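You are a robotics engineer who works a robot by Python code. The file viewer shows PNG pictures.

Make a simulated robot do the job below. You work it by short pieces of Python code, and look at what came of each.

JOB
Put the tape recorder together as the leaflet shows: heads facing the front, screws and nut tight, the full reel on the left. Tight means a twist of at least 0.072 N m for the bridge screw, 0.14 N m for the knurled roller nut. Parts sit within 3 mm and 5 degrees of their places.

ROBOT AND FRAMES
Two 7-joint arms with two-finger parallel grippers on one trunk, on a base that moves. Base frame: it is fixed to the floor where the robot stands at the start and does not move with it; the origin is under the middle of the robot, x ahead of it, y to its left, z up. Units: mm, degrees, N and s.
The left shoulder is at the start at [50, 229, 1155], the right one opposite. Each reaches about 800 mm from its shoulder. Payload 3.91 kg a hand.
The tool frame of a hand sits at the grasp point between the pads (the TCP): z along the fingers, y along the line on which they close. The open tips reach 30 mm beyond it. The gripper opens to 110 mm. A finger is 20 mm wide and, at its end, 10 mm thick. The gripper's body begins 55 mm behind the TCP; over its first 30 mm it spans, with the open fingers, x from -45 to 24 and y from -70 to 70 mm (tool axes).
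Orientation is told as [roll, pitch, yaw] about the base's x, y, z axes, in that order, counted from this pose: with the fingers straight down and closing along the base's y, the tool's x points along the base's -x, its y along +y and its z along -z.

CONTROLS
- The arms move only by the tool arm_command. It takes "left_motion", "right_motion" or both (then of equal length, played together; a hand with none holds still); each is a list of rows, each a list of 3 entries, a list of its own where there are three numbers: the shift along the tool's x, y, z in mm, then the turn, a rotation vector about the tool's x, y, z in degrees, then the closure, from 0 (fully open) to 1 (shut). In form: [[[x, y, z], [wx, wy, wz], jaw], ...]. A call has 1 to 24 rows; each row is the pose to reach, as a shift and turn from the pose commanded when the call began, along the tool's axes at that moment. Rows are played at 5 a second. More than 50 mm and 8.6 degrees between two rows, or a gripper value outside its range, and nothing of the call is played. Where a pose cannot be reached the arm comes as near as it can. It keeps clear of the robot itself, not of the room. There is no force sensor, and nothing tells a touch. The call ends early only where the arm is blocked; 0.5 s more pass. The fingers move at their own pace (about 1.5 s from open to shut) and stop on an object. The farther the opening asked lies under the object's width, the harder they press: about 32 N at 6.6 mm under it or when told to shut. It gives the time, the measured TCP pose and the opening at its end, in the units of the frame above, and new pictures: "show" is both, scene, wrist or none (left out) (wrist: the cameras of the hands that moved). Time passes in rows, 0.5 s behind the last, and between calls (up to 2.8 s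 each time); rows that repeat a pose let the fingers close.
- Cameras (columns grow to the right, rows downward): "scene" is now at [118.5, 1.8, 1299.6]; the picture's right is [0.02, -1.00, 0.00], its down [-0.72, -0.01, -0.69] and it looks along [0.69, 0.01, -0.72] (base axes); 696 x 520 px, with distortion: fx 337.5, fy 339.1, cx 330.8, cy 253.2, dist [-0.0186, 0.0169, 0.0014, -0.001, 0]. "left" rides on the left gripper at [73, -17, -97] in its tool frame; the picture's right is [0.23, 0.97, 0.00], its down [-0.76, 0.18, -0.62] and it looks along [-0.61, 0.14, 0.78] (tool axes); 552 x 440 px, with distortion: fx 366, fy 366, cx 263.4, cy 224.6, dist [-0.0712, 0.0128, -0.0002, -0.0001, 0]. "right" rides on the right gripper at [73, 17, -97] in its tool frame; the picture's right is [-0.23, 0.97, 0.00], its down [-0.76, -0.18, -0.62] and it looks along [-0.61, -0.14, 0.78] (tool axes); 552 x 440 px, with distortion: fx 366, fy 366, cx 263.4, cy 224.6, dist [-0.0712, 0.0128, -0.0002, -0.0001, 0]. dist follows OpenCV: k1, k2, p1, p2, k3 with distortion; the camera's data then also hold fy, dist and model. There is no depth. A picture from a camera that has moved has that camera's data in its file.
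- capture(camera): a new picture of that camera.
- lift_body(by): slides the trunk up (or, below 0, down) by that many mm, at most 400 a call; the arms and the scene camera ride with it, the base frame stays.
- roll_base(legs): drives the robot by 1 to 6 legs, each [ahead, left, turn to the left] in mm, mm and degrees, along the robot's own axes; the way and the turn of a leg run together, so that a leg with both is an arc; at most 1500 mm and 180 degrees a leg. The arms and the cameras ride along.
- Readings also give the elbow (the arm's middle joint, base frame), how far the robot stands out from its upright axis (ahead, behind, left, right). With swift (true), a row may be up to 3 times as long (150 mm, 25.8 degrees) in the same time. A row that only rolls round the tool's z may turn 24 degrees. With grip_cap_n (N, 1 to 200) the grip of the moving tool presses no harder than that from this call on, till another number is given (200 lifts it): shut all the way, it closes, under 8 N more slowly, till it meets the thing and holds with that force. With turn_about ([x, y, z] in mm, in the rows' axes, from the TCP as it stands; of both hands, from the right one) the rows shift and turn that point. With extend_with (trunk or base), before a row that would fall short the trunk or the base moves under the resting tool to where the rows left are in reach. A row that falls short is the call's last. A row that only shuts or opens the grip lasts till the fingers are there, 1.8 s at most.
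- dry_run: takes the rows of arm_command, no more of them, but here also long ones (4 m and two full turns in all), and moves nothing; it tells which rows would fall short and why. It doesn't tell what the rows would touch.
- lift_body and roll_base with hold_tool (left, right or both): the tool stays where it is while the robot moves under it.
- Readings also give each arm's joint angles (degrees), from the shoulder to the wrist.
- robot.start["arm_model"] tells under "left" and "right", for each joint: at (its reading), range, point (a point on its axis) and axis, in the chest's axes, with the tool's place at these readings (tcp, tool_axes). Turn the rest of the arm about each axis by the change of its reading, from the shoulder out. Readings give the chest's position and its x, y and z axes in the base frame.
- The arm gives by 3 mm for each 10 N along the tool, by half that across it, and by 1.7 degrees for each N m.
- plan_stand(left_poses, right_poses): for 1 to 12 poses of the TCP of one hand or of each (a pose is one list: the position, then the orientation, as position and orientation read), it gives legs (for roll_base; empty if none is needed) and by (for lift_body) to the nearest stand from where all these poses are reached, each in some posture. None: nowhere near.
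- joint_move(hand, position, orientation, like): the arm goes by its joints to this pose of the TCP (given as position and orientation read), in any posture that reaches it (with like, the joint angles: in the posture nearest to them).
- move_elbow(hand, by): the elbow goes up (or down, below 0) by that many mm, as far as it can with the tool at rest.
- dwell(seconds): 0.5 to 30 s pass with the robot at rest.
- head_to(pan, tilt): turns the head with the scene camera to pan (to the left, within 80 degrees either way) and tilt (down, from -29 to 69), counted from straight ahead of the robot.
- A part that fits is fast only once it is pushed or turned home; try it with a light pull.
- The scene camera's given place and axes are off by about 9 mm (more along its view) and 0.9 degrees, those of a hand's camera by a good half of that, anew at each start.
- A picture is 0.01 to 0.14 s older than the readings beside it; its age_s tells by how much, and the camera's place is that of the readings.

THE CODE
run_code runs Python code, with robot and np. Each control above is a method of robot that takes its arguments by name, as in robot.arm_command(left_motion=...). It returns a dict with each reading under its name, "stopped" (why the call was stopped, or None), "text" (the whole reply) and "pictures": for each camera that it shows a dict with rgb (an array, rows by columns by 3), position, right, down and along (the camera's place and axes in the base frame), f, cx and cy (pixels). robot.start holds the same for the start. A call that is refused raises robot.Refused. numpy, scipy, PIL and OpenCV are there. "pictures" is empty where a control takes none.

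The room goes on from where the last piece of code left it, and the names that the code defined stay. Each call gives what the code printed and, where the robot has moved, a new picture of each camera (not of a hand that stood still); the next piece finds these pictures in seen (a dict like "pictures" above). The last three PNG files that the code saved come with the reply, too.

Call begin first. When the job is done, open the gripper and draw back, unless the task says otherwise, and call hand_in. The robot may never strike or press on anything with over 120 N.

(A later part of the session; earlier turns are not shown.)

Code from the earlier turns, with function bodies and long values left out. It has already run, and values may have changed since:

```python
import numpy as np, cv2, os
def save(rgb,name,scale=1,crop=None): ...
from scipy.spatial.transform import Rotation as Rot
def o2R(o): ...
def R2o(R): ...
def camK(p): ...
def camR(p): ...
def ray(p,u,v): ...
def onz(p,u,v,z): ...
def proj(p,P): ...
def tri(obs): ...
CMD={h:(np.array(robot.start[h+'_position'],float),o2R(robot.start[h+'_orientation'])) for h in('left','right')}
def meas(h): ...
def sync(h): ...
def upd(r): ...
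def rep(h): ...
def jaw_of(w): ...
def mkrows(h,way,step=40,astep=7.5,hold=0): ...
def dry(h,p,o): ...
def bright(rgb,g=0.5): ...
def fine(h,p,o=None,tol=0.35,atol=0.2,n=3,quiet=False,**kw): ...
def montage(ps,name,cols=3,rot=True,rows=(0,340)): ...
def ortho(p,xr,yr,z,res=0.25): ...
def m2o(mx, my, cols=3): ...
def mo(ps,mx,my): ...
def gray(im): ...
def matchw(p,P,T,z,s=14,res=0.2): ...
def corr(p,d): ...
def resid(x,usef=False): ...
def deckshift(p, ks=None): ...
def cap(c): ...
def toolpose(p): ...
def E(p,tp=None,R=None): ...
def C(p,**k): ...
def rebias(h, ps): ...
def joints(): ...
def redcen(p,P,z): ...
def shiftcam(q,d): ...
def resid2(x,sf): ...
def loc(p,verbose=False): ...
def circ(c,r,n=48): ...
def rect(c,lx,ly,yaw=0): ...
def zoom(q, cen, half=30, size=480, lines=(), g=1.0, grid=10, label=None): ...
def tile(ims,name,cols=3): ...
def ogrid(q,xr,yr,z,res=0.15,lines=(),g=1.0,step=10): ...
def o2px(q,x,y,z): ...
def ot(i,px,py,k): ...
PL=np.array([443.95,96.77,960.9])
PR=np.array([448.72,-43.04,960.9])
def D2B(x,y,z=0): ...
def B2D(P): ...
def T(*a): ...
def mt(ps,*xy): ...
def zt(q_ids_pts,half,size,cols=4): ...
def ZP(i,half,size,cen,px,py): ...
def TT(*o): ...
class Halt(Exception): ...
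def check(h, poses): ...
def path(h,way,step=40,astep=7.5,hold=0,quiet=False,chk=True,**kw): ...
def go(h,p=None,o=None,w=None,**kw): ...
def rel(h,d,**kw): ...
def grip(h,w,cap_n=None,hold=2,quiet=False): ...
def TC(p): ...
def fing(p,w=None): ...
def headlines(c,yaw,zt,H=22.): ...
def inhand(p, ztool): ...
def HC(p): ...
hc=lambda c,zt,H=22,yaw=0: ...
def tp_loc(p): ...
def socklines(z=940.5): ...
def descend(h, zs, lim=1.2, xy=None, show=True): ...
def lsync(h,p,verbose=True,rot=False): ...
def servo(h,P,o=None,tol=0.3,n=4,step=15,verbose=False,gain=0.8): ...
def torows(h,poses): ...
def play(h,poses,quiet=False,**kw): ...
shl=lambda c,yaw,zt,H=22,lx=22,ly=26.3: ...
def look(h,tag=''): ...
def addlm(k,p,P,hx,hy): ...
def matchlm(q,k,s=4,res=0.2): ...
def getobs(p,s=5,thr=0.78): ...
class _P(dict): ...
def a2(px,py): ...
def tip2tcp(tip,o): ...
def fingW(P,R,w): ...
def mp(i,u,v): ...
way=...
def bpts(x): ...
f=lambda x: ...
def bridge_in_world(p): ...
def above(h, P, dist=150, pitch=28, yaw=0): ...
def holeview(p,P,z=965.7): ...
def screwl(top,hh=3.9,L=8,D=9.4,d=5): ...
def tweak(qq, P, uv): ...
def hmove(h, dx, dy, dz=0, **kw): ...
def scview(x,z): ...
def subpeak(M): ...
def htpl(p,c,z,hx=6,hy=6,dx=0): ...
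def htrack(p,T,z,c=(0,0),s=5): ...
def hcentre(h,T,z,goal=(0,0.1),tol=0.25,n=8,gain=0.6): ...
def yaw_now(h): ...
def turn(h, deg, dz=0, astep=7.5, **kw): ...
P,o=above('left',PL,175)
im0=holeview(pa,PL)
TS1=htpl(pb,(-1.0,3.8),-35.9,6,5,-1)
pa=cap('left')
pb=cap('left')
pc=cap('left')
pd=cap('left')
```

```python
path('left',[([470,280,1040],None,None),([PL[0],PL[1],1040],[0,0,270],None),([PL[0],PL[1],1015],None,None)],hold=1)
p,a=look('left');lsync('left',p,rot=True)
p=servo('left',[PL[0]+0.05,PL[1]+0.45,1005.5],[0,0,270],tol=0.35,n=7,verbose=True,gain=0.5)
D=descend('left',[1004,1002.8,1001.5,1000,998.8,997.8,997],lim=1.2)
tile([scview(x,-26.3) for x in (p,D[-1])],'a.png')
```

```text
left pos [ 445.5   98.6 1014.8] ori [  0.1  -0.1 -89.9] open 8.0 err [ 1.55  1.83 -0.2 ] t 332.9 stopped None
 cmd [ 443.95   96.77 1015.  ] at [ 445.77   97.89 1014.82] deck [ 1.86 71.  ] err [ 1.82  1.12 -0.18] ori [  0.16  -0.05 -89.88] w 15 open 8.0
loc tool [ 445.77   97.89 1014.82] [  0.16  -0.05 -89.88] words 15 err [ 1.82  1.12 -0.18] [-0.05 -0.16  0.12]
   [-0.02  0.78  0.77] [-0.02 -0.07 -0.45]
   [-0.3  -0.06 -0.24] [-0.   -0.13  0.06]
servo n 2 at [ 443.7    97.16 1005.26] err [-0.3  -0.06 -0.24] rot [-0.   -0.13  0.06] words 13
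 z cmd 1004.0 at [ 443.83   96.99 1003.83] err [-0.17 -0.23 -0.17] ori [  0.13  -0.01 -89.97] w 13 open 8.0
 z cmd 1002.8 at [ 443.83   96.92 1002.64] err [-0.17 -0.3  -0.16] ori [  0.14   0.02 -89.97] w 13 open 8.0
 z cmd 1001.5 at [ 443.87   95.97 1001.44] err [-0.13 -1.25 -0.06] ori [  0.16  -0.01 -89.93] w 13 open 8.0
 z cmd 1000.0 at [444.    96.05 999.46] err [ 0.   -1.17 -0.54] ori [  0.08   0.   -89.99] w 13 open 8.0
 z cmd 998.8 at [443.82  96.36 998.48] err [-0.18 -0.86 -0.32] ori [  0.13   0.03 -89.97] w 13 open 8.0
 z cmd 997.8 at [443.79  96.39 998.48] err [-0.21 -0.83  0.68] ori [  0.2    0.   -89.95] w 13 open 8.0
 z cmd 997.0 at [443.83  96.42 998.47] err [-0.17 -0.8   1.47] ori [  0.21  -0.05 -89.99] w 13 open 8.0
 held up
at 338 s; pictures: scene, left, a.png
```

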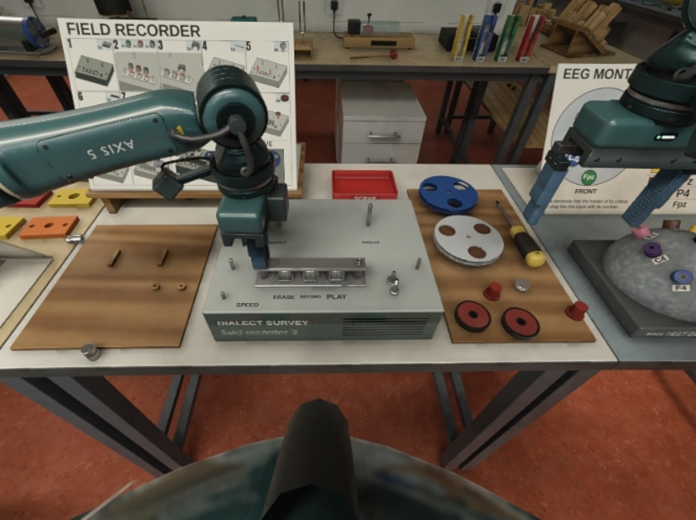

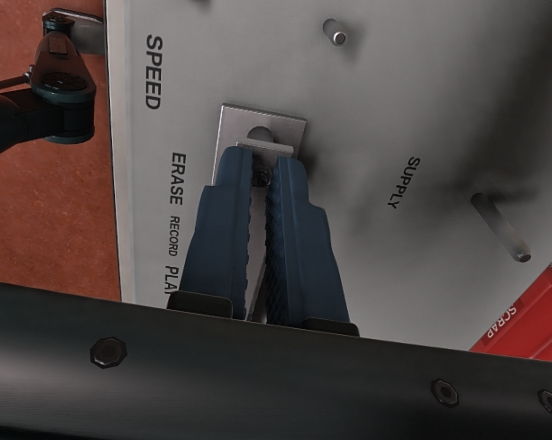

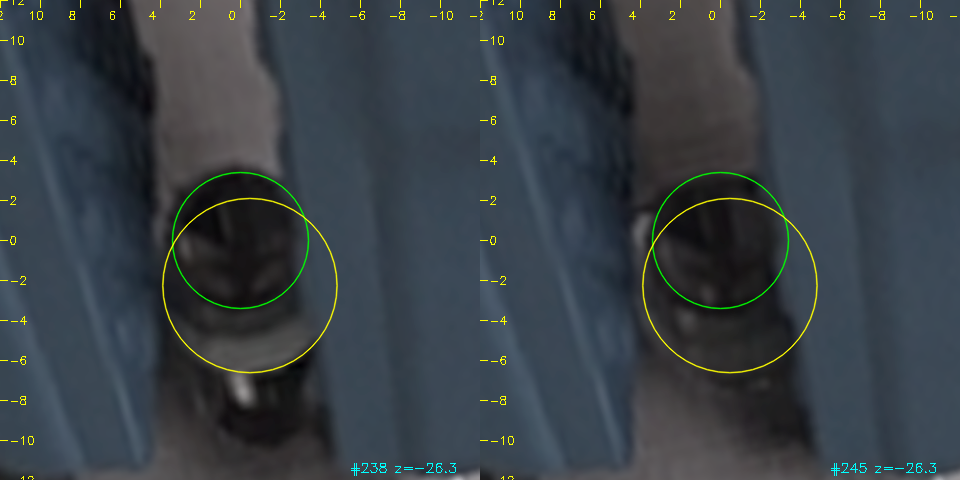

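```python
go('left',[444.0,97.1,997.3],hold=1,quiet=True,chk=False);look('left')
SC=[]
for i in range(3):
    turn('left',-90,dz=-0.15,astep=4,hold=1,quiet=True);p,a=look('left');SC.append(p)
turn('left',-30,astep=4,quiet=True)
grip('left',17,hold=1,quiet=True);rel('left',[0,0,0.5],quiet=True,chk=False)
turn('left',30,hold=1,quiet=True);p,a=look('left');SC.append(p)
turn('left',270,hold=1,quiet=True);p,a=look('left')
grip('left',0,20,hold=2,quiet=True);p,a=look('left')
rel('left',[0,0,-0.5],quiet=True,chk=False)
turn('left',-270,dz=-0.7,astep=5,hold=1,quiet=True);p,a=look('left');SC.append(p)
turn('left',-30,astep=4,quiet=True)
grip('left',17,hold=1,quiet=True)
turn('left',30,hold=1,quiet=True);p,a=look('left');SC.append(p)
tile([scview(x,-26.3) for x in SC],'a.png')
```

```text
cmd [444.   97.1 997.3] at [443.72  96.41 998.43] deck [-0.25 69.6 ] err [-0.28 -0.69  1.13] ori [  0.28  -0.05 -89.94] w 13 open 8.0
 cmd [444.    97.1  997.15] at [443.57  96.96 998.11] deck [-0.37 70.15] err [-0.43 -0.14  0.96] ori [  -0.04   -0.1  -179.95] w 5 open 8.0
 cmd [444.   97.1 997. ] at [444.13  97.17 997.76] deck [ 0.19 70.34] err [0.13 0.07 0.76] ori [-0.17 -0.21 90.33] w 9 open 8.0
 cmd [444.    97.1  996.85] at [444.31  96.75 997.49] deck [ 0.36 69.92] err [ 0.31 -0.35  0.64] ori [-0.02  0.16  0.2 ] w 7 open 7.9
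 cmd [444.    97.1  997.35] at [444.37  96.59 996.89] deck [ 0.41 69.75] err [ 0.37 -0.51 -0.46] ori [ 0.15 -0.03  0.09] w 7 open 17.0
 cmd [444.    97.1  997.35] at [444.1   96.15 996.63] deck [ 0.13 69.33] err [ 0.1  -0.95 -0.72] ori [  0.15   0.12 -89.73] w 9 open 17.0
 cmd [444.    97.1  997.35] at [443.85  96.04 996.64] deck [-0.13 69.22] err [-0.15 -1.06 -0.71] ori [  0.12   0.22 -90.04] w 13 open 7.7
 cmd [444.    97.1  996.15] at [444.59  96.62 995.89] deck [ 0.64 69.77] err [ 0.59 -0.48 -0.26] ori [0.22 0.08 0.16] w 7 open 7.8
 cmd [444.    97.1  996.15] at [444.35  96.38 995.7 ] deck [ 0.39 69.54] err [ 0.35 -0.72 -0.45] ori [0.08 0.15 0.17] w 7 open 16.9
at 376 s; pictures: scene, left, a.png
```

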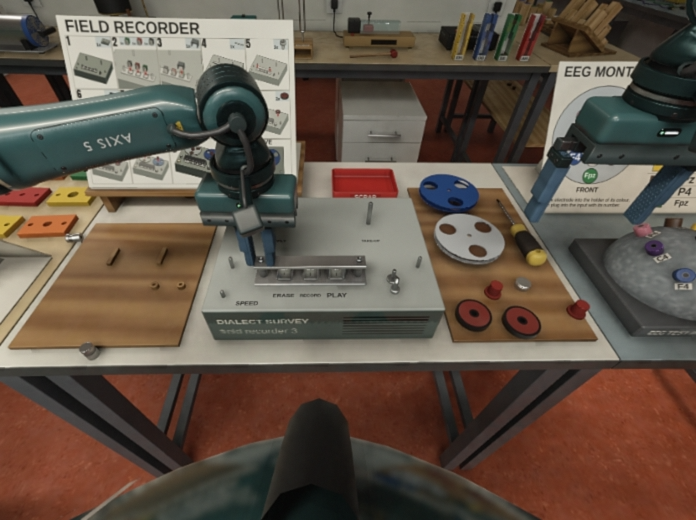

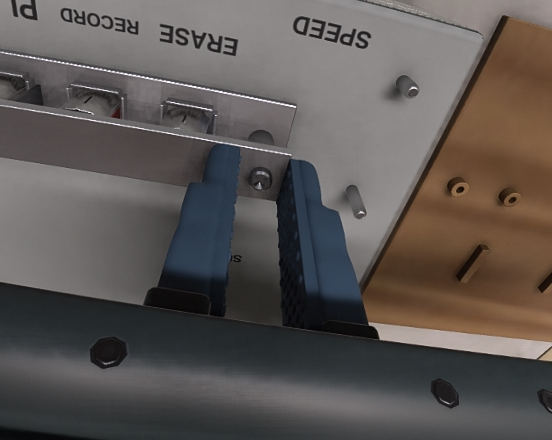

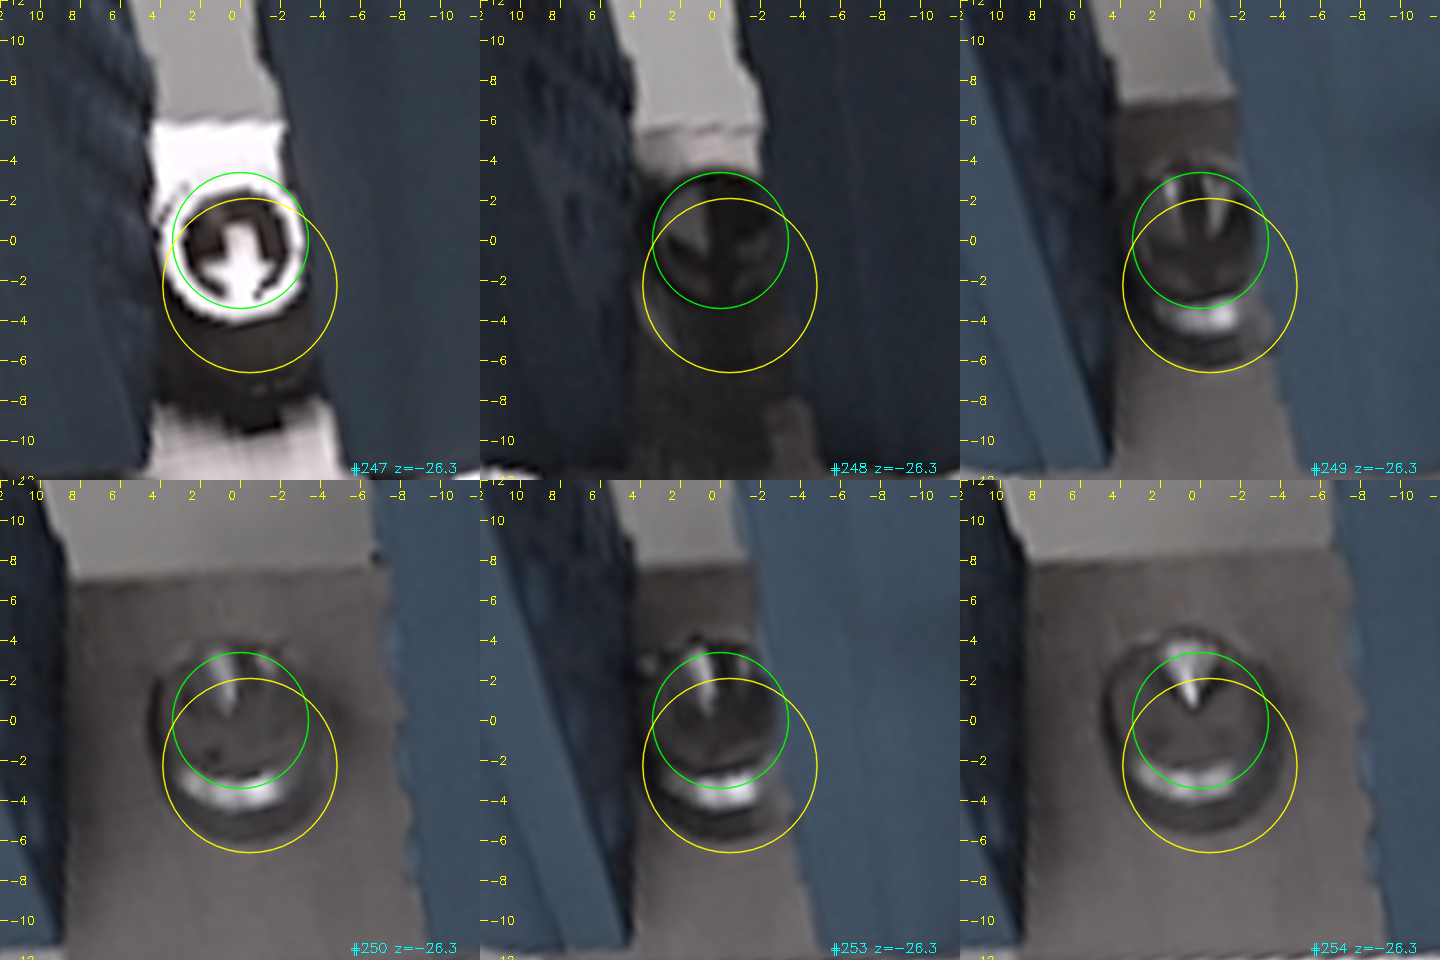

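```python
def setyaw(h,y,**kw):
    y0=yaw_now(h)
    if y0<-60: y0+=360
    if abs(y-y0)>0.01: turn(h,y-y0,**kw)
def crossview(p,P,z,lab=None):
    im=ogrid(loc(p),(P[0]-7,P[0]+7),(P[1]-7,P[1]+7),z,0.04,step=50)
    if lab: cv2.putText(im,lab,(5,18),0,0.55,(0,255,0),1)
    return im
def cross_shot(P,z,ztcp=996.3,lab=None):
    setyaw('left',180,hold=1,quiet=True)
    p=servo('left',[P[0],P[1],ztcp],tol=0.5,n=3,gain=0.5);return crossview(p,P,z,lab)
def stroke(F,y0=270,y1=-30,dz=0):
    setyaw('left',y0,hold=1,quiet=True)
    grip('left',0,F,hold=3,quiet=True);p,a=look('left','closed')
    turn('left',y1-y0,dz=dz,astep=5,hold=1,quiet=True);p,a=look('left','end')
    grip('left',17,hold=1,quiet=True)
rel('left',[0,0,0.7],quiet=True,chk=False)
ims=[cross_shot(PL,970.3,996.5,'start')]
for k in range(2):
    stroke(14,dz=-0.3);ims.append(cross_shot(PL,969.8,996.4,'stroke%d'%k))
tile(ims,'a.png',4)
```

```text
servo n 3 at [444.04  96.1  996.11] err [ 0.09 -0.67 -0.39] rot [0.18 0.09 0.01] words 4
closed cmd [443.95  96.77 996.5 ] at [443.86  96.94 996.24] deck [-0.09 70.12] err [-0.09  0.17 -0.26] ori [  0.09   0.04 -89.83] w 13 open 8.3
end cmd [443.95  96.77 996.2 ] at [443.87  96.88 995.8 ] deck [-0.07 70.06] err [-0.08  0.11 -0.4 ] ori [ -0.06  -0.09 -29.89] w 8 open 8.4
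servo n 2 at [444.32  96.54 995.81] err [ 0.37 -0.23 -0.59] rot [-0.18  0.14 -0.04] words 4
closed cmd [443.95  96.77 996.4 ] at [443.99  95.92 995.94] deck [ 0.01 69.09] err [ 0.04 -0.85 -0.46] ori [ -0.16  -0.06 -89.8 ] w 13 open 8.0
end cmd [443.95  96.77 996.1 ] at [444.36  96.52 995.78] deck [ 0.4  69.69] err [ 0.41 -0.25 -0.32] ori [  0.05  -0.15 -30.02] w 8 open 8.0
servo n 3 at [443.71  97.48 996.16] err [-0.24  0.71 -0.24] rot [ 0.26  0.1  -0.03] words 5
at 423 s; pictures: scene, left, a.png
```

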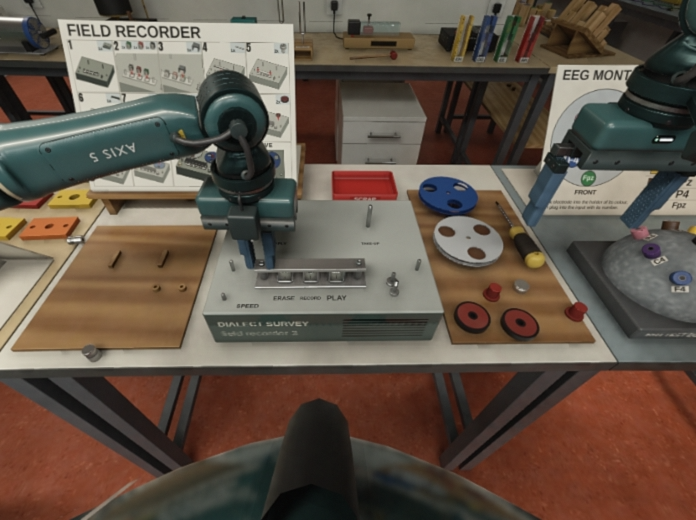

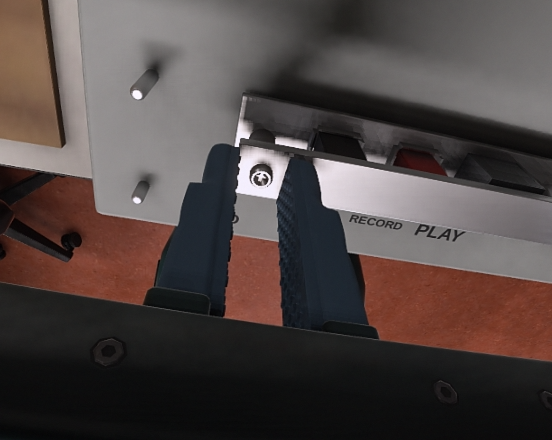

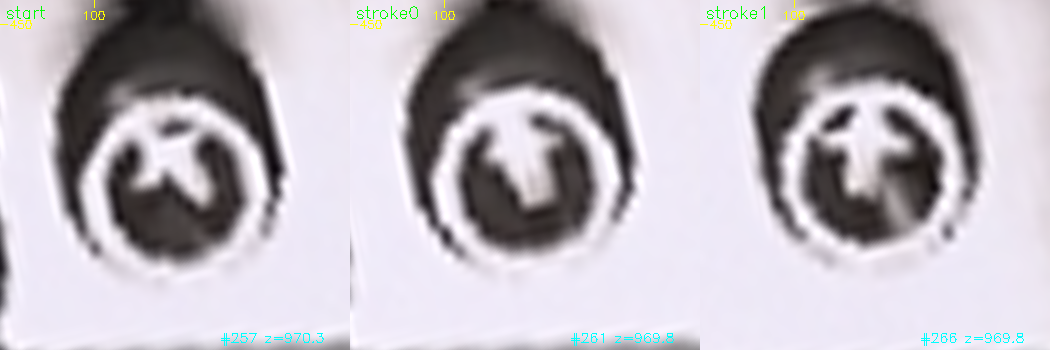

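```python
ims=ims[-1:]
for k in range(2):
    stroke(14,y0=270,y1=60 if k==0 else 150);ims.append(cross_shot(PL,969.8,996.4,'stroke%d'%(k+2)))
tile(ims,'a.png',4)
```

```text
closed cmd [443.95  96.77 996.4 ] at [443.94  96.87 996.94] deck [-0.01 70.04] err [-0.01  0.1   0.54] ori [ -0.02  -0.11 -89.91] w 13 open 8.3
end cmd [443.95  96.77 996.4 ] at [444.37  96.87 996.65] deck [ 0.43 70.03] err [0.42 0.1  0.25] ori [ 0.27  0.03 59.76] w 7 open 8.3
servo n 2 at [444.4   96.81 996.9 ] err [0.45 0.04 0.5 ] rot [ 0.14  0.2  -0.02] words 5
closed cmd [443.95  96.77 996.4 ] at [443.99  97.11 996.85] deck [ 0.05 70.28] err [0.04 0.34 0.45] ori [ -0.13   0.13 -89.89] w 13 open 8.2
end cmd [443.95  96.77 996.4 ] at [444.35  96.79 996.79] deck [ 0.41 69.95] err [0.4  0.02 0.39] ori [ -0.32   0.1  149.96] w 7 open 7.4
servo n 1 at [444.19  96.89 996.75] err [0.24 0.12 0.35] rot [ 0.25 -0.13  0.02] words 5
at 442 s; pictures: scene, a.png
```

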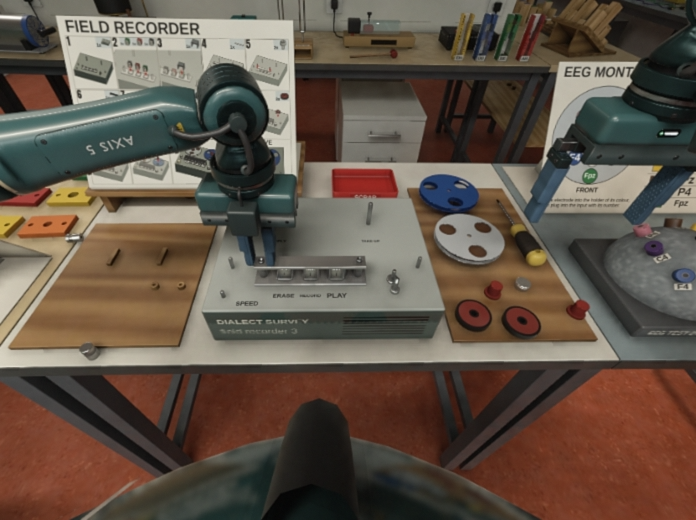

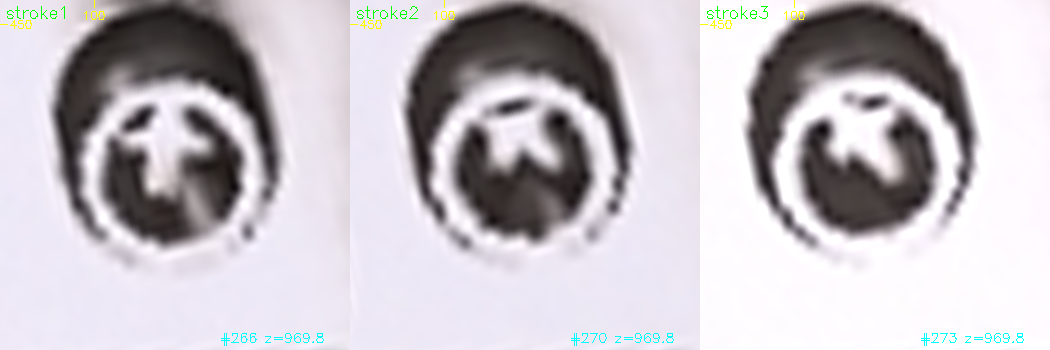

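```python
rel('left',[0,0,20],step=10,quiet=True)
go('left',[PR[0],PR[1],1016],quiet=True)
go('left',[PR[0],PR[1],1003],hold=1,quiet=True);p,a=look('left');lsync('left',p)
ims=[cross_shot(PR,970.9,996.8,'start')]
for k in range(3):
    stroke(14,y0=255,y1=-45,dz=-0.3);ims.append(cross_shot(PR,969.8,996.3,'stroke%d'%k))
tile(ims,'a.png',4)
```

```text
cmd [ 448.72  -43.04 1003.  ] at [ 450.    -42.71 1004.13] deck [  1.29 -69.66] err [1.28 0.33 1.13] ori [  -0.03   -0.05 -179.98] w 4 open 17.3
loc tool [ 450.    -42.71 1004.13] [  -0.03   -0.05 -179.98] words 4 err [1.28 0.33 1.13] [0.03 0.05 0.02]
servo n 3 at [447.47 -43.84 997.42] err [-1.25 -0.8   0.62] rot [-0.09  0.09 -0.06] words 0
closed cmd [448.72 -43.04 996.8 ] at [448.12 -44.86 997.09] deck [ -0.66 -71.74] err [-0.6  -1.82  0.29] ori [   0.15    0.01 -104.82] w 6 open 8.3
end cmd [448.72 -43.04 996.5 ] at [449.24 -44.07 997.25] deck [  0.48 -70.99] err [ 0.52 -1.03  0.75] ori [  0.18  -0.2  -44.97] w 1 open 8.2
servo n 3 at [448.89 -43.67 996.58] err [ 0.17 -0.63  0.28] rot [-0.11 -0.07 -0.12] words 0
closed cmd [448.72 -43.04 996.3 ] at [448.73 -43.36 996.29] deck [ -0.   -70.26] err [ 0.01 -0.32 -0.01] ori [  -0.15   -0.07 -104.9 ] w 6 open 8.2
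end cmd [448.72 -43.04 996.  ] at [448.85 -43.46 996.18] deck [  0.11 -70.37] err [ 0.13 -0.42  0.18] ori [ -0.1    0.13 -45.17] w 1 open 8.2
servo n 3 at [448.86 -44.2  995.97] err [ 0.14 -1.16 -0.33] rot [-0.15 -0.09 -0.12] words 0
closed cmd [448.72 -43.04 996.3 ] at [448.61 -43.9  996.41] deck [ -0.14 -70.8 ] err [-0.11 -0.86  0.11] ori [  -0.25   -0.2  -104.82] w 6 open 8.0
end cmd [448.72 -43.04 996.  ] at [449.21 -43.76 995.8 ] deck [  0.46 -70.68] err [ 0.49 -0.72 -0.2 ] ori [ -0.17  -0.05 -44.87] w 1 open 8.0
servo n 3 at [449.62 -42.7  996.09] err [ 0.9   0.34 -0.21] rot [-0.1   0.04  0.01] words 0
at 509 s; pictures: scene, left, a.png
```

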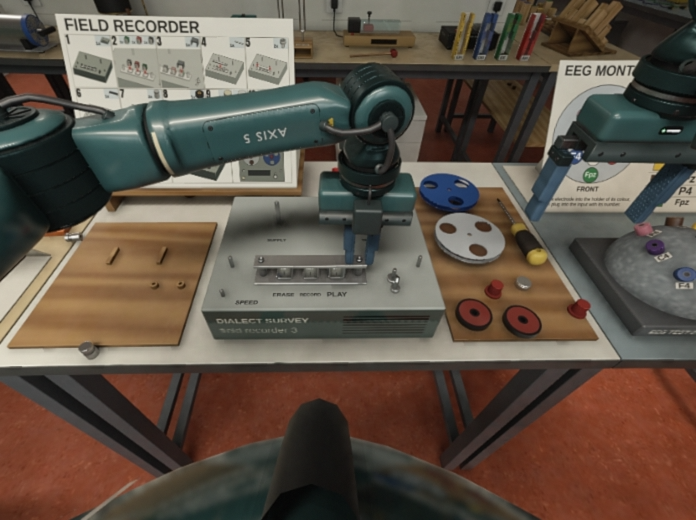

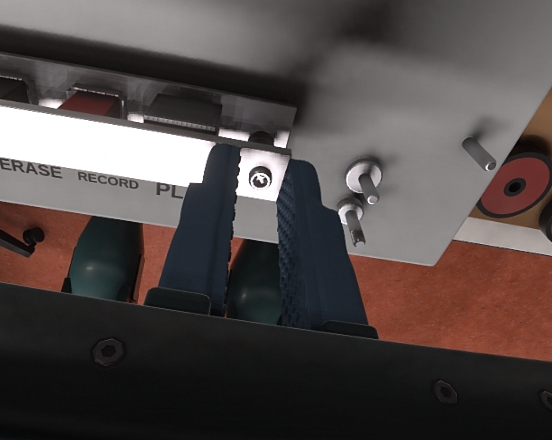

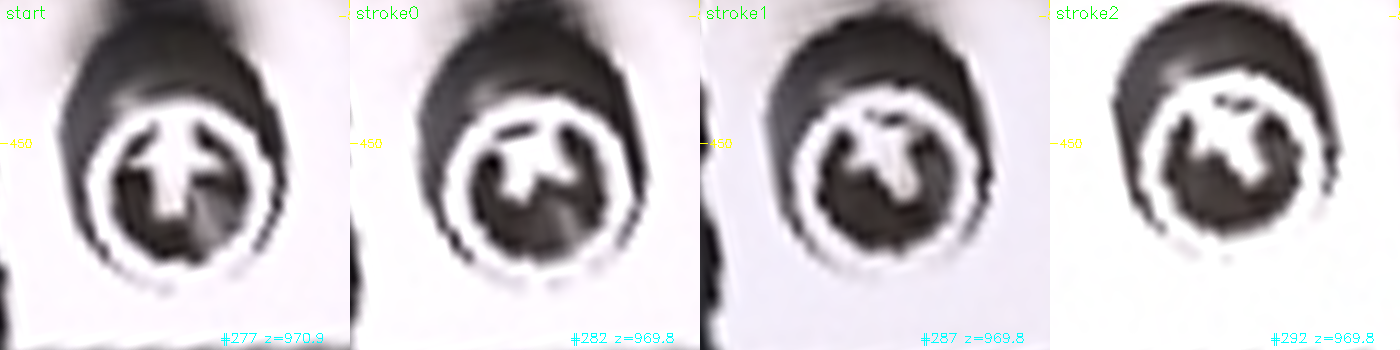

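```python
def cross_shot(P,z,ztcp=996.3,lab=None,ysv=200):
    setyaw('left',ysv,hold=1,quiet=True)
    p=servo('left',[P[0],P[1],ztcp],tol=0.5,n=2,gain=0.5);return crossview(p,P,z,lab)
ims=[cross_shot(PR,969.5,996.2,'before',205)]
stroke(14,y0=255,y1=135);ims.append(cross_shot(PR,969.5,996.2,'14N',205))
stroke(14,y0=255,y1=135);ims.append(cross_shot(PR,969.5,996.2,'14N',205))
tile(ims,'a.png',4)
```

```text
servo n 2 at [448.34 -42.86 995.89] err [-0.38  0.18 -0.31] rot [-0.09  0.03 -0.03] words 8
closed cmd [448.72 -43.04 996.2 ] at [448.84 -42.56 996.66] deck [  0.13 -69.47] err [0.12 0.48 0.46] ori [   0.12   -0.04 -104.9 ] w 6 open 7.4
end cmd [448.72 -43.04 996.2 ] at [448.65 -43.06 996.64] deck [ -0.07 -69.96] err [-0.07 -0.02  0.44] ori [ -0.11  -0.04 134.76] w 3 open 7.7
servo n 2 at [448.3  -42.85 996.4 ] err [-0.42  0.19  0.2 ] rot [ 0.03 -0.1  -0.04] words 9
closed cmd [448.72 -43.04 996.2 ] at [448.65 -42.9  996.17] deck [ -0.07 -69.8 ] err [-0.07  0.14 -0.03] ori [   0.09    0.04 -104.74] w 6 open 8.2
end cmd [448.72 -43.04 996.2 ] at [448.14 -43.42 996.72] deck [ -0.59 -70.31] err [-0.58 -0.38  0.52] ori [ -0.15   0.04 134.85] w 3 open 7.9
servo n 2 at [448.9  -43.43 995.94] err [ 0.18 -0.39 -0.26] rot [-0.04  0.01  0.17] words 8
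at 528 s; pictures: scene, left, a.png
```

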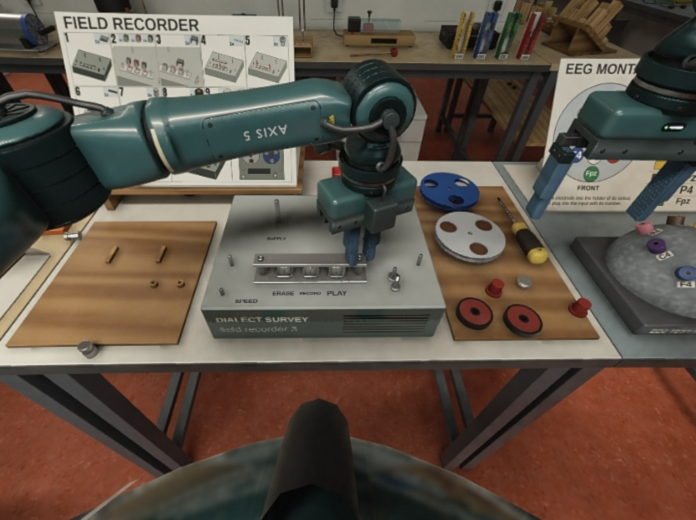

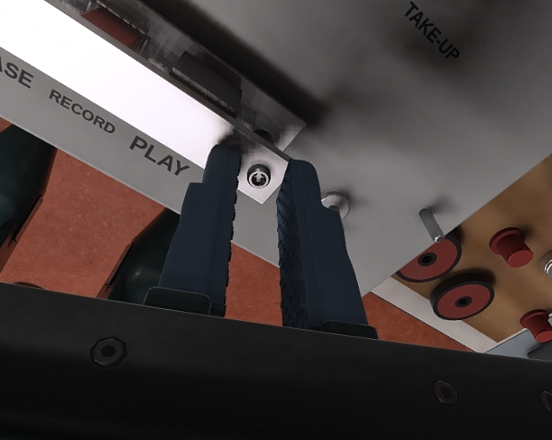

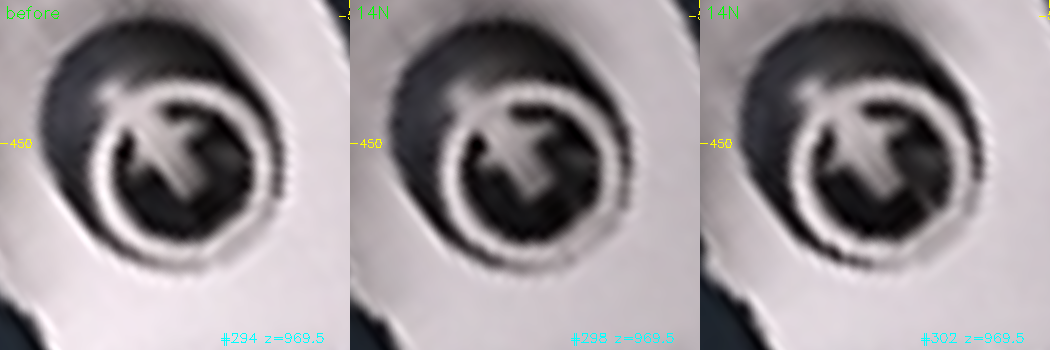

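```python
ims=ims[-1:]
stroke(200,y0=255,y1=165);ims.append(cross_shot(PR,969.5,996.2,'32N',205))
stroke(200,y0=255,y1=165);ims.append(cross_shot(PR,969.5,996.2,'32N',205))
tile(ims,'a.png',4)
```

```text
closed cmd [448.72 -43.04 996.2 ] at [448.67 -43.44 996.97] deck [ -0.06 -70.35] err [-0.05 -0.4   0.77] ori [   0.07    0.01 -105.17] w 6 open 7.1
end cmd [448.72 -43.04 996.2 ] at [448.89 -42.49 996.28] deck [  0.19 -69.4 ] err [0.17 0.55 0.08] ori [  0.01   0.19 165.12] w 0 open 7.5
servo n 2 at [448.53 -43.31 996.09] err [-0.19 -0.27 -0.11] rot [-0.04  0.07  0.06] words 8
closed cmd [448.72 -43.04 996.2 ] at [448.76 -42.53 995.76] deck [  0.06 -69.44] err [ 0.04  0.51 -0.44] ori [   0.11   -0.07 -104.93] w 6 open 7.5
end cmd [448.72 -43.04 996.2 ] at [447.78 -43.23 995.9 ] deck [ -0.94 -70.1 ] err [-0.94 -0.19 -0.3 ] ori [  0.01  -0.31 165.19] w 0 open 7.5
servo n 2 at [449.   -43.03 995.75] err [ 0.28  0.01 -0.45] rot [-0.09  0.13  0.11] words 9
at 542 s; pictures: scene, a.png
```

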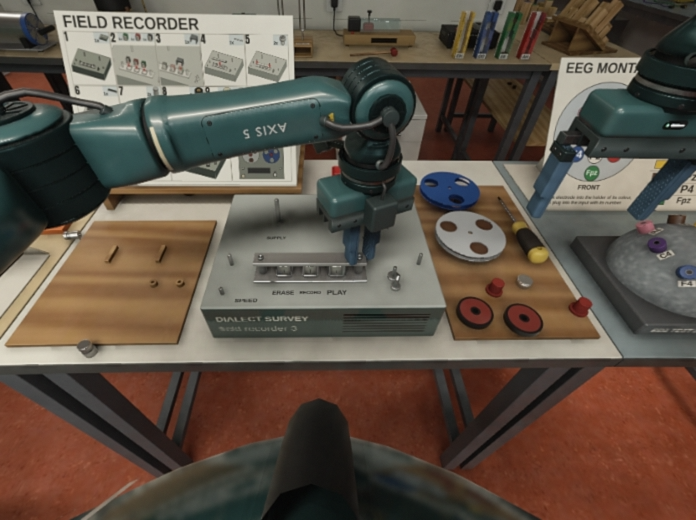

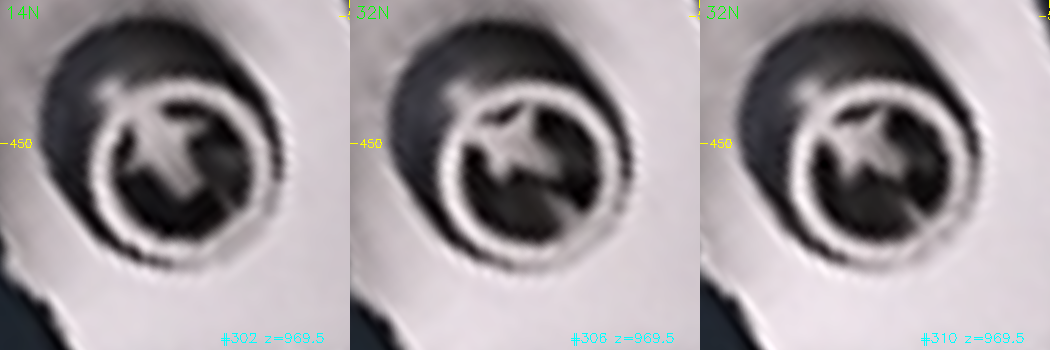

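```python
grip('left',0,10,hold=4,quiet=True);p,a=look('left');z0=a[2];c0=CMD['left'][0][2]
for i in range(1,13):
    rel('left',[0,0,0.8],hold=1,quiet=True,chk=False);p=cap('left');a,R=tp_loc(p)
    print('cmd +%.1f  moved %.2f  lag %.2f  open %.1f'%(CMD['left'][0][2]-c0,a[2]-z0,CMD['left'][0][2]-c0-(a[2]-z0),p['open']),p['nw'])
    if a[2]-z0>2.5: break
grip('left',17,hold=1,quiet=True);look('left')
```

```text
cmd [448.72 -43.04 996.2 ] at [448.71 -43.21 995.8 ] deck [ -0.02 -70.11] err [-0.01 -0.17 -0.4 ] ori [  -0.13   -0.09 -154.88] w 9 open 8.4
cmd +0.8  moved -0.01  lag 0.81  open 8.4 9
cmd +1.6  moved 0.00  lag 1.60  open 8.4 9
cmd +2.4  moved 0.04  lag 2.36  open 8.4 9
cmd +3.2  moved 0.46  lag 2.74  open 8.4 8
cmd +4.0  moved 3.85  lag 0.15  open 0.1 8
 cmd [ 448.72  -43.04 1000.2 ] at [448.45 -44.47 999.61] deck [ -0.32 -71.36] err [-0.27 -1.43 -0.59] ori [  -0.13   -0.18 -154.87] w 8 open 17.1
at 548 s; pictures: scene, left
```

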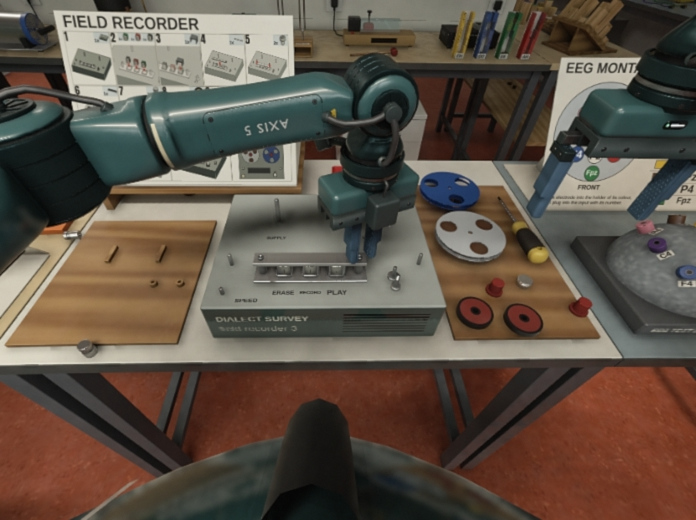

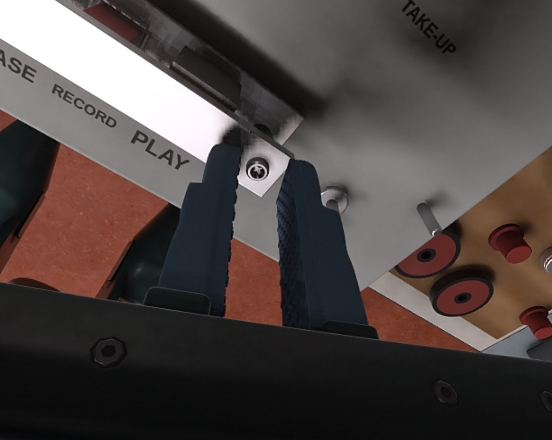

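```python
def yawlag(n,step=-7.3):
    L=[]
    for i in range(n):
        turn('left',step,astep=3,hold=1,quiet=True,chk=False);p=cap('left');a,R=tp_loc(p)
        L.append(Rot.from_matrix(R@CMD['left'][1].T).as_rotvec(degrees=True)[2])
    return np.array(L)
rel('left',[0,0,15],step=10,quiet=True)
go('left',[PL[0],PL[1],1014],quiet=True)
go('left',[PL[0],PL[1],1003],hold=1,quiet=True);p,a=look('left');lsync('left',p)
ims=[cross_shot(PL,969.5,996.2,'before',165)]
stroke(200,y0=270,y1=170);ims.append(cross_shot(PL,969.5,996.2,'32N',165))
setyaw('left',60,quiet=True);servo('left',[PL[0],PL[1],996.1],tol=0.5,n=2,gain=0.5)
turn('left',-5,quiet=True);Lf=yawlag(10);print('free',Lf,Lf.mean())
setyaw('left',60,quiet=True);grip('left',0,200,hold=3,quiet=True)
turn('left',-5,quiet=True);Lg=yawlag(10);print('grip',Lg,Lg.mean(),'torque',(Lg.mean()-Lf.mean())/1.7)
grip('left',17,hold=1,quiet=True)
ims.append(cross_shot(PL,969.5,996.2,'32N',165))
tile(ims,'a.png',4)
```

```text
cmd [ 443.95   96.77 1003.  ] at [ 444.42   96.34 1002.69] deck [ 0.46 69.5 ] err [ 0.47 -0.43 -0.31] ori [  -0.14   -0.13 -154.83] w 3 open 17.1
loc tool [ 444.42   96.34 1002.69] [  -0.14   -0.13 -154.83] words 3 err [ 0.47 -0.43 -0.31] [0.07 0.18 0.17]
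servo n 2 at [443.36  95.73 996.5 ] err [-0.59 -1.04  0.3 ] rot [0.27 0.08 0.09] words 4
closed cmd [443.95  96.77 996.2 ] at [443.86  95.94 996.48] deck [-0.12 69.12] err [-0.09 -0.83  0.28] ori [  0.11  -0.11 -89.99] w 13 open 7.6
end cmd [443.95  96.77 996.2 ] at [444.01  96.99 997.  ] deck [ 0.07 70.17] err [0.06 0.22 0.8 ] ori [ -0.42  -0.26 170.1 ] w 3 open 7.5
servo n 2 at [444.43  96.35 996.46] err [ 0.48 -0.42  0.26] rot [0.03 0.26 0.25] words 4
servo n 1 at [444.32  96.91 995.8 ] err [ 0.37  0.14 -0.3 ] rot [-0.11  0.01  0.04] words 7
free [ 0.11 -0.02  0.1  -0.07  0.17 -0.02  0.07 -0.04  0.18 -0.1 ] 0.03969010110327635
grip [ 0.04 -0.04  0.11  0.11  0.17  0.11  0.19  0.25  0.16  0.17] 0.1271961973503882 torque 0.051474174263006975
servo n 1 at [444.19  96.64 996.7 ] err [ 0.24 -0.13  0.5 ] rot [-0.14  0.17 -0.03] words 4
at 579 s; pictures: scene, left, a.png
```

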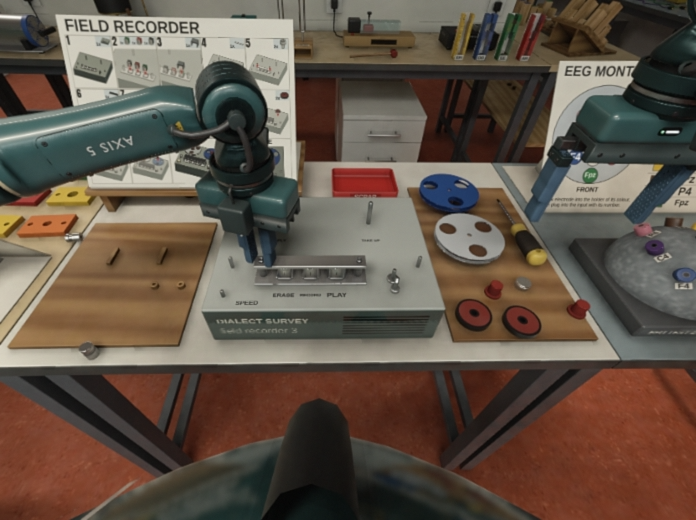

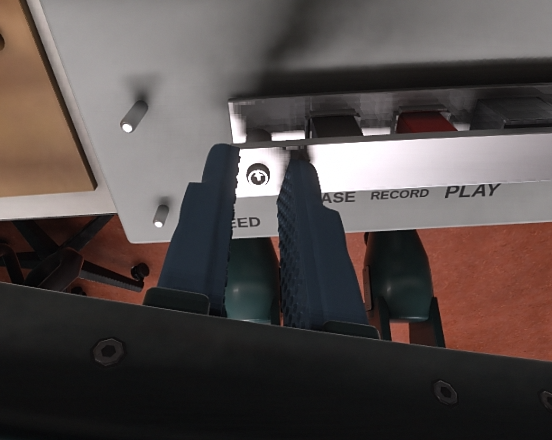

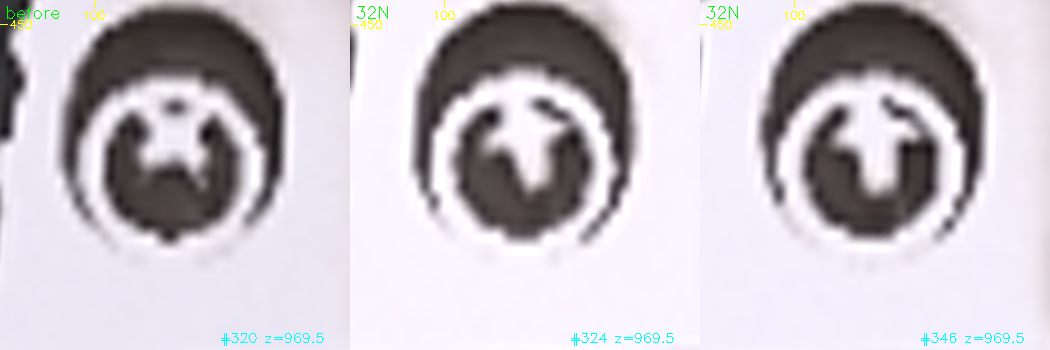

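```python
rel('left',[0,0,60],step=20,quiet=True);setyaw('left',0,quiet=True)
go('left',[430,300,1080],[0,0,0],w=60,quiet=True)
sync('right')
VR=[]
for P,o in [([560,-350,990],[0,0,0]),([620,-350,990],[0,20,0]),([600,-330,990],[0,0,-70]),([640,-350,975],[0,-15,-10])]:
    try: go('right',P,o,hold=1,quiet=True);VR.append(cap('right'))
    except Halt as e: print(e)
rebias('right',VR)
tile([ogrid(C(x),(520,780),(-410,-290),872,0.3,step=20) for x in VR],'a.png',4)
```

```text
dry run: right hand would fall short: row 2, 3, 4 (row 2: joint 7 at its end (1 is at the shoulder); short by 8.0 mm and 3.0 degrees; no clear posture reaches the last pose from here; it does with the base 100.0 mm ahead and 0.0 to the left; it does with the tool turned by [0.0, -30.0, 0.0] degrees about the base axes; with extend_with the robot looks for a place from which the rows are in reach)
rebias [-1.16 -0.7   0.44] [ 0.12  0.17 -0.29]
at 591 s; pictures: scene, right, left, a.png
```

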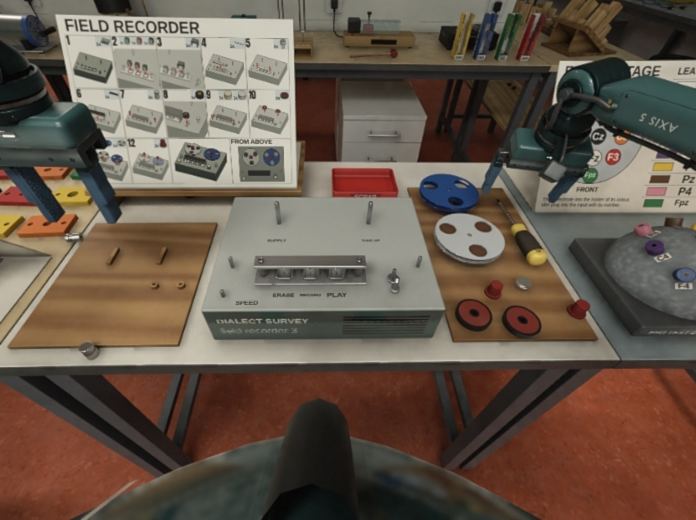

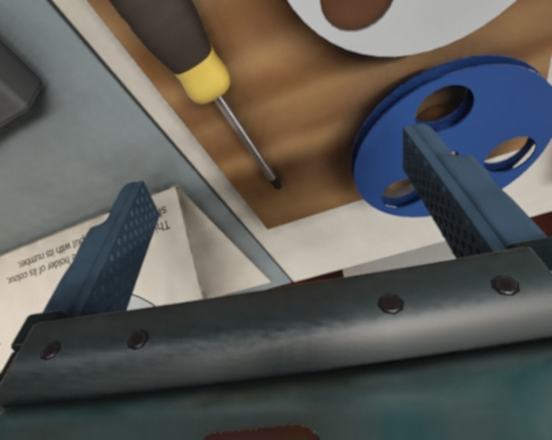

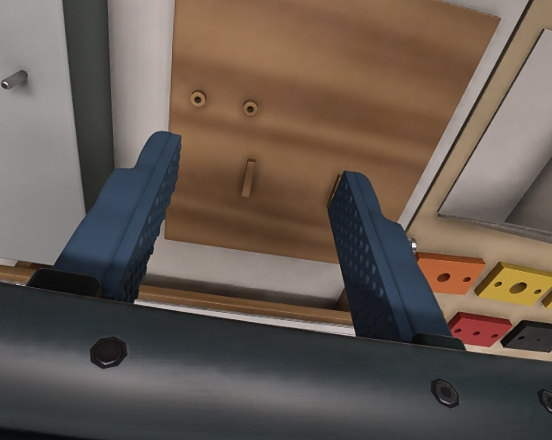

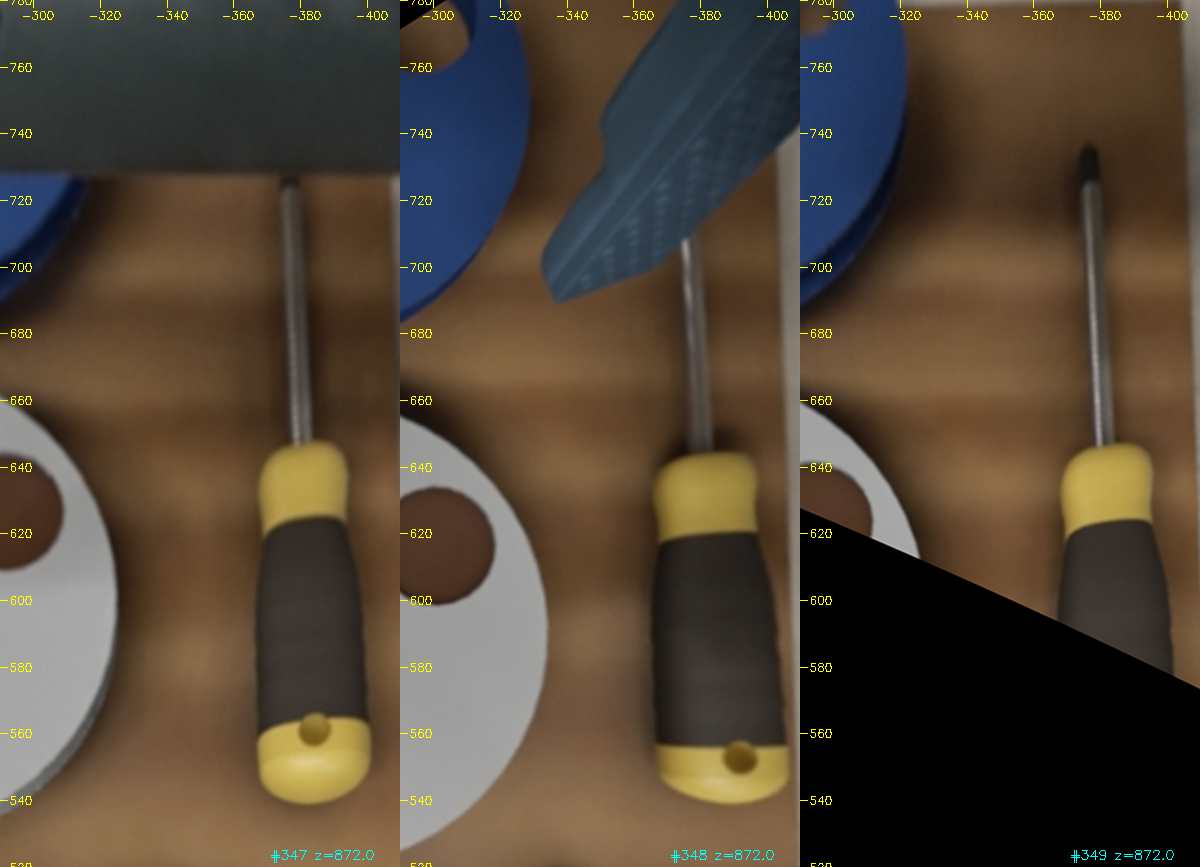

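```python
SD0=np.array([540,-383.7,873.]);sdd=np.array([np.cos(np.radians(2.1)),np.sin(np.radians(2.1)),0])
gR=SD0+74*sdd
path('right',[([gR[0],gR[1],960],[0,0,2.1],46),([gR[0],gR[1],925],None,None)],hold=3);pa=cap('right');rebias('right',[pa])
way=[(np.array([560,-330,1080.]),None,None),(np.array([470,-200,1120.]),o2R([0,0,-90]),None),(np.array([430,-60,1120.]),o2R([0,45,-90]),None),(np.array([430,-30,1120.]),o2R([0,90,-90]),None)]
print(check('right',mkrows('right',way)))
tile([ogrid(HC(pa),(-85,70),(-45,45),873-925,0.2,step=10)],'a.png');joints()
```

```text
Traceback (most recent call last):
  File "code85", line 4, in <module>
    path('right',[([gR[0],gR[1],960],[0,0,2.1],46),([gR[0],gR[1],925],None,None)],hold=3);pa=cap('right');rebias('right',[pa])
    ~~~~^^^^^^^^^^^^^^^^^^^^^^^^^^^^^^^^^^^^^^^^^^^^^^^^^^^^^^^^^^^^^^^^^^^^^^^^^^^^^^^^^
  File "code26", line 13, in path
    if not ok: raise Halt('dry run: '+t)
               ^^^^^^^^^^^^^^^^^^^^^^^^^
Halt: dry run: right hand would fall short: row 3, 4, 5, 6, 7 (row 3: joint 7 at its end (1 is at the shoulder); short by 5.0 mm and 3.0 degrees; another posture of the arm reaches the last pose; with extend_with the robot looks for a place from which the rows are in reach)
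at 591 s; pictures: scene
```

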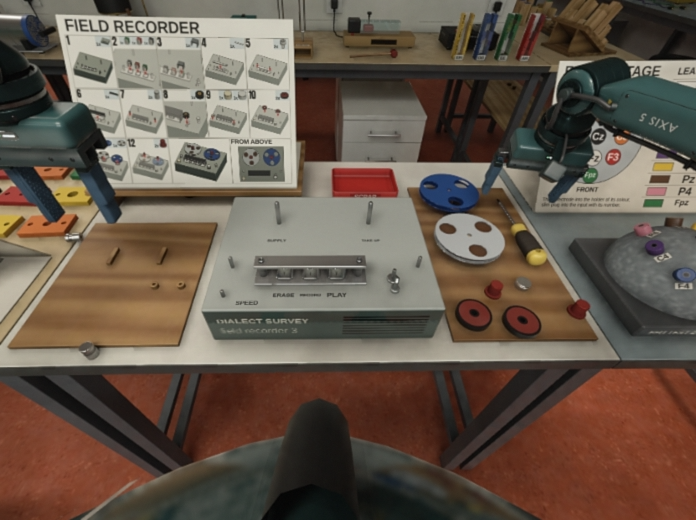

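```python
def W(*a): return [(None if p is None else np.array(p,float),None if o is None else o2R(o),None) for p,o in a]
base=[([600,-360,990],[0,0,-20]),(None,[0,0,-100]),(None,[0,0,-177.9]),([gR[0],gR[1],891],None),([560,-340,1080],None)]
print('pick',check('right',mkrows('right',W(*base))))
for psi in (-270,-300,-315):
    w=W(*base,([470,-200,1120],[0,0,psi+40]),([470,-200,1120],[0,0,psi]),([440,-60,1120],[0,-45,psi]),([430,-30,1120],[0,-90,psi]))
    print(psi,check('right',mkrows('right',w)))
joints()
```

```text
pick (True, 'every row is in reach')
-270 (True, 'every row is in reach')
-300 (True, 'every row is in reach')
-315 (False, 'right hand would fall short: row 16, 17, 18, 19, 20 (row 16: joint 3, 7 at its end (1 is at the shoulder); short by 3.0 mm and 2.0 degrees; another posture of the arm reaches the last pose; with extend_with the robot looks for a place from which the rows are in reach)')
left [86.4, 60.3, -68.3, 106.2, -86.6, 108.3, -134.0] elbow [219.6, 487.2, 1174.4]
right [90.0, 40.4, -93.8, 58.2, -95.2, 73.6, -150.8] elbow [295.4, -412.8, 1174.5]
chest [1.1, 0.5, 1176.6]
at 591 s; pictures: scene
```

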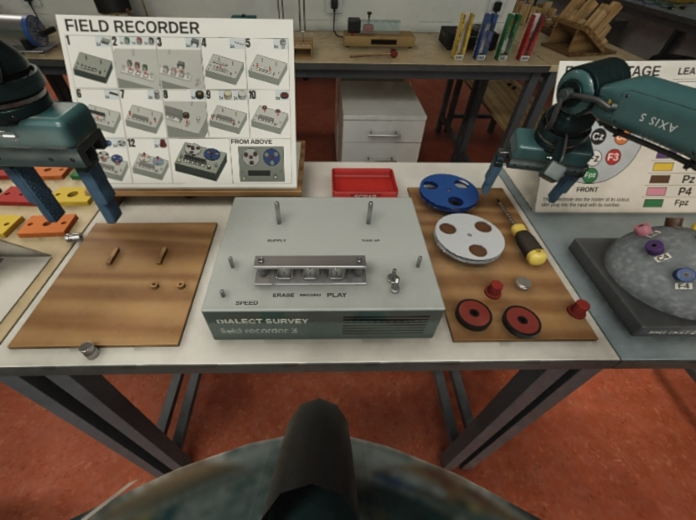

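```python
go('right',[595,-350,1000],[0,0,-20],w=46,quiet=True);turn('right',-157.9,quiet=True)
path('right',[([gR[0],gR[1],960],[0,0,-177.9],None),([gR[0],gR[1],925],None,None)],hold=1);pa=cap('right');rebias('right',[pa])
tile([ogrid(HC(pa),(-85,85),(-45,45),873-CMD['right'][0][2],0.2,step=10)],'a.png');joints()
```

```text
right pos [ 613.  -383.7  924.6] ori [   0.     0.  -177.7] open 45.7 err [-0.95 -2.71 -0.4 ] t 595.1 stopped None
rebias [-0.81 -1.73 -0.45] [ 0.04 -0.    0.25]
left [87.2, 60.4, -68.8, 106.1, -86.2, 108.3, -134.0] elbow [219.6, 487.2, 1174.4]
right [87.7, 34.4, -101.1, 39.7, -81.5, 80.6, 2.5] elbow [315.4, -385.2, 1161.7]
chest [0.3, -0.3, 1176.0]
at 595 s; pictures: scene, right, a.png
```

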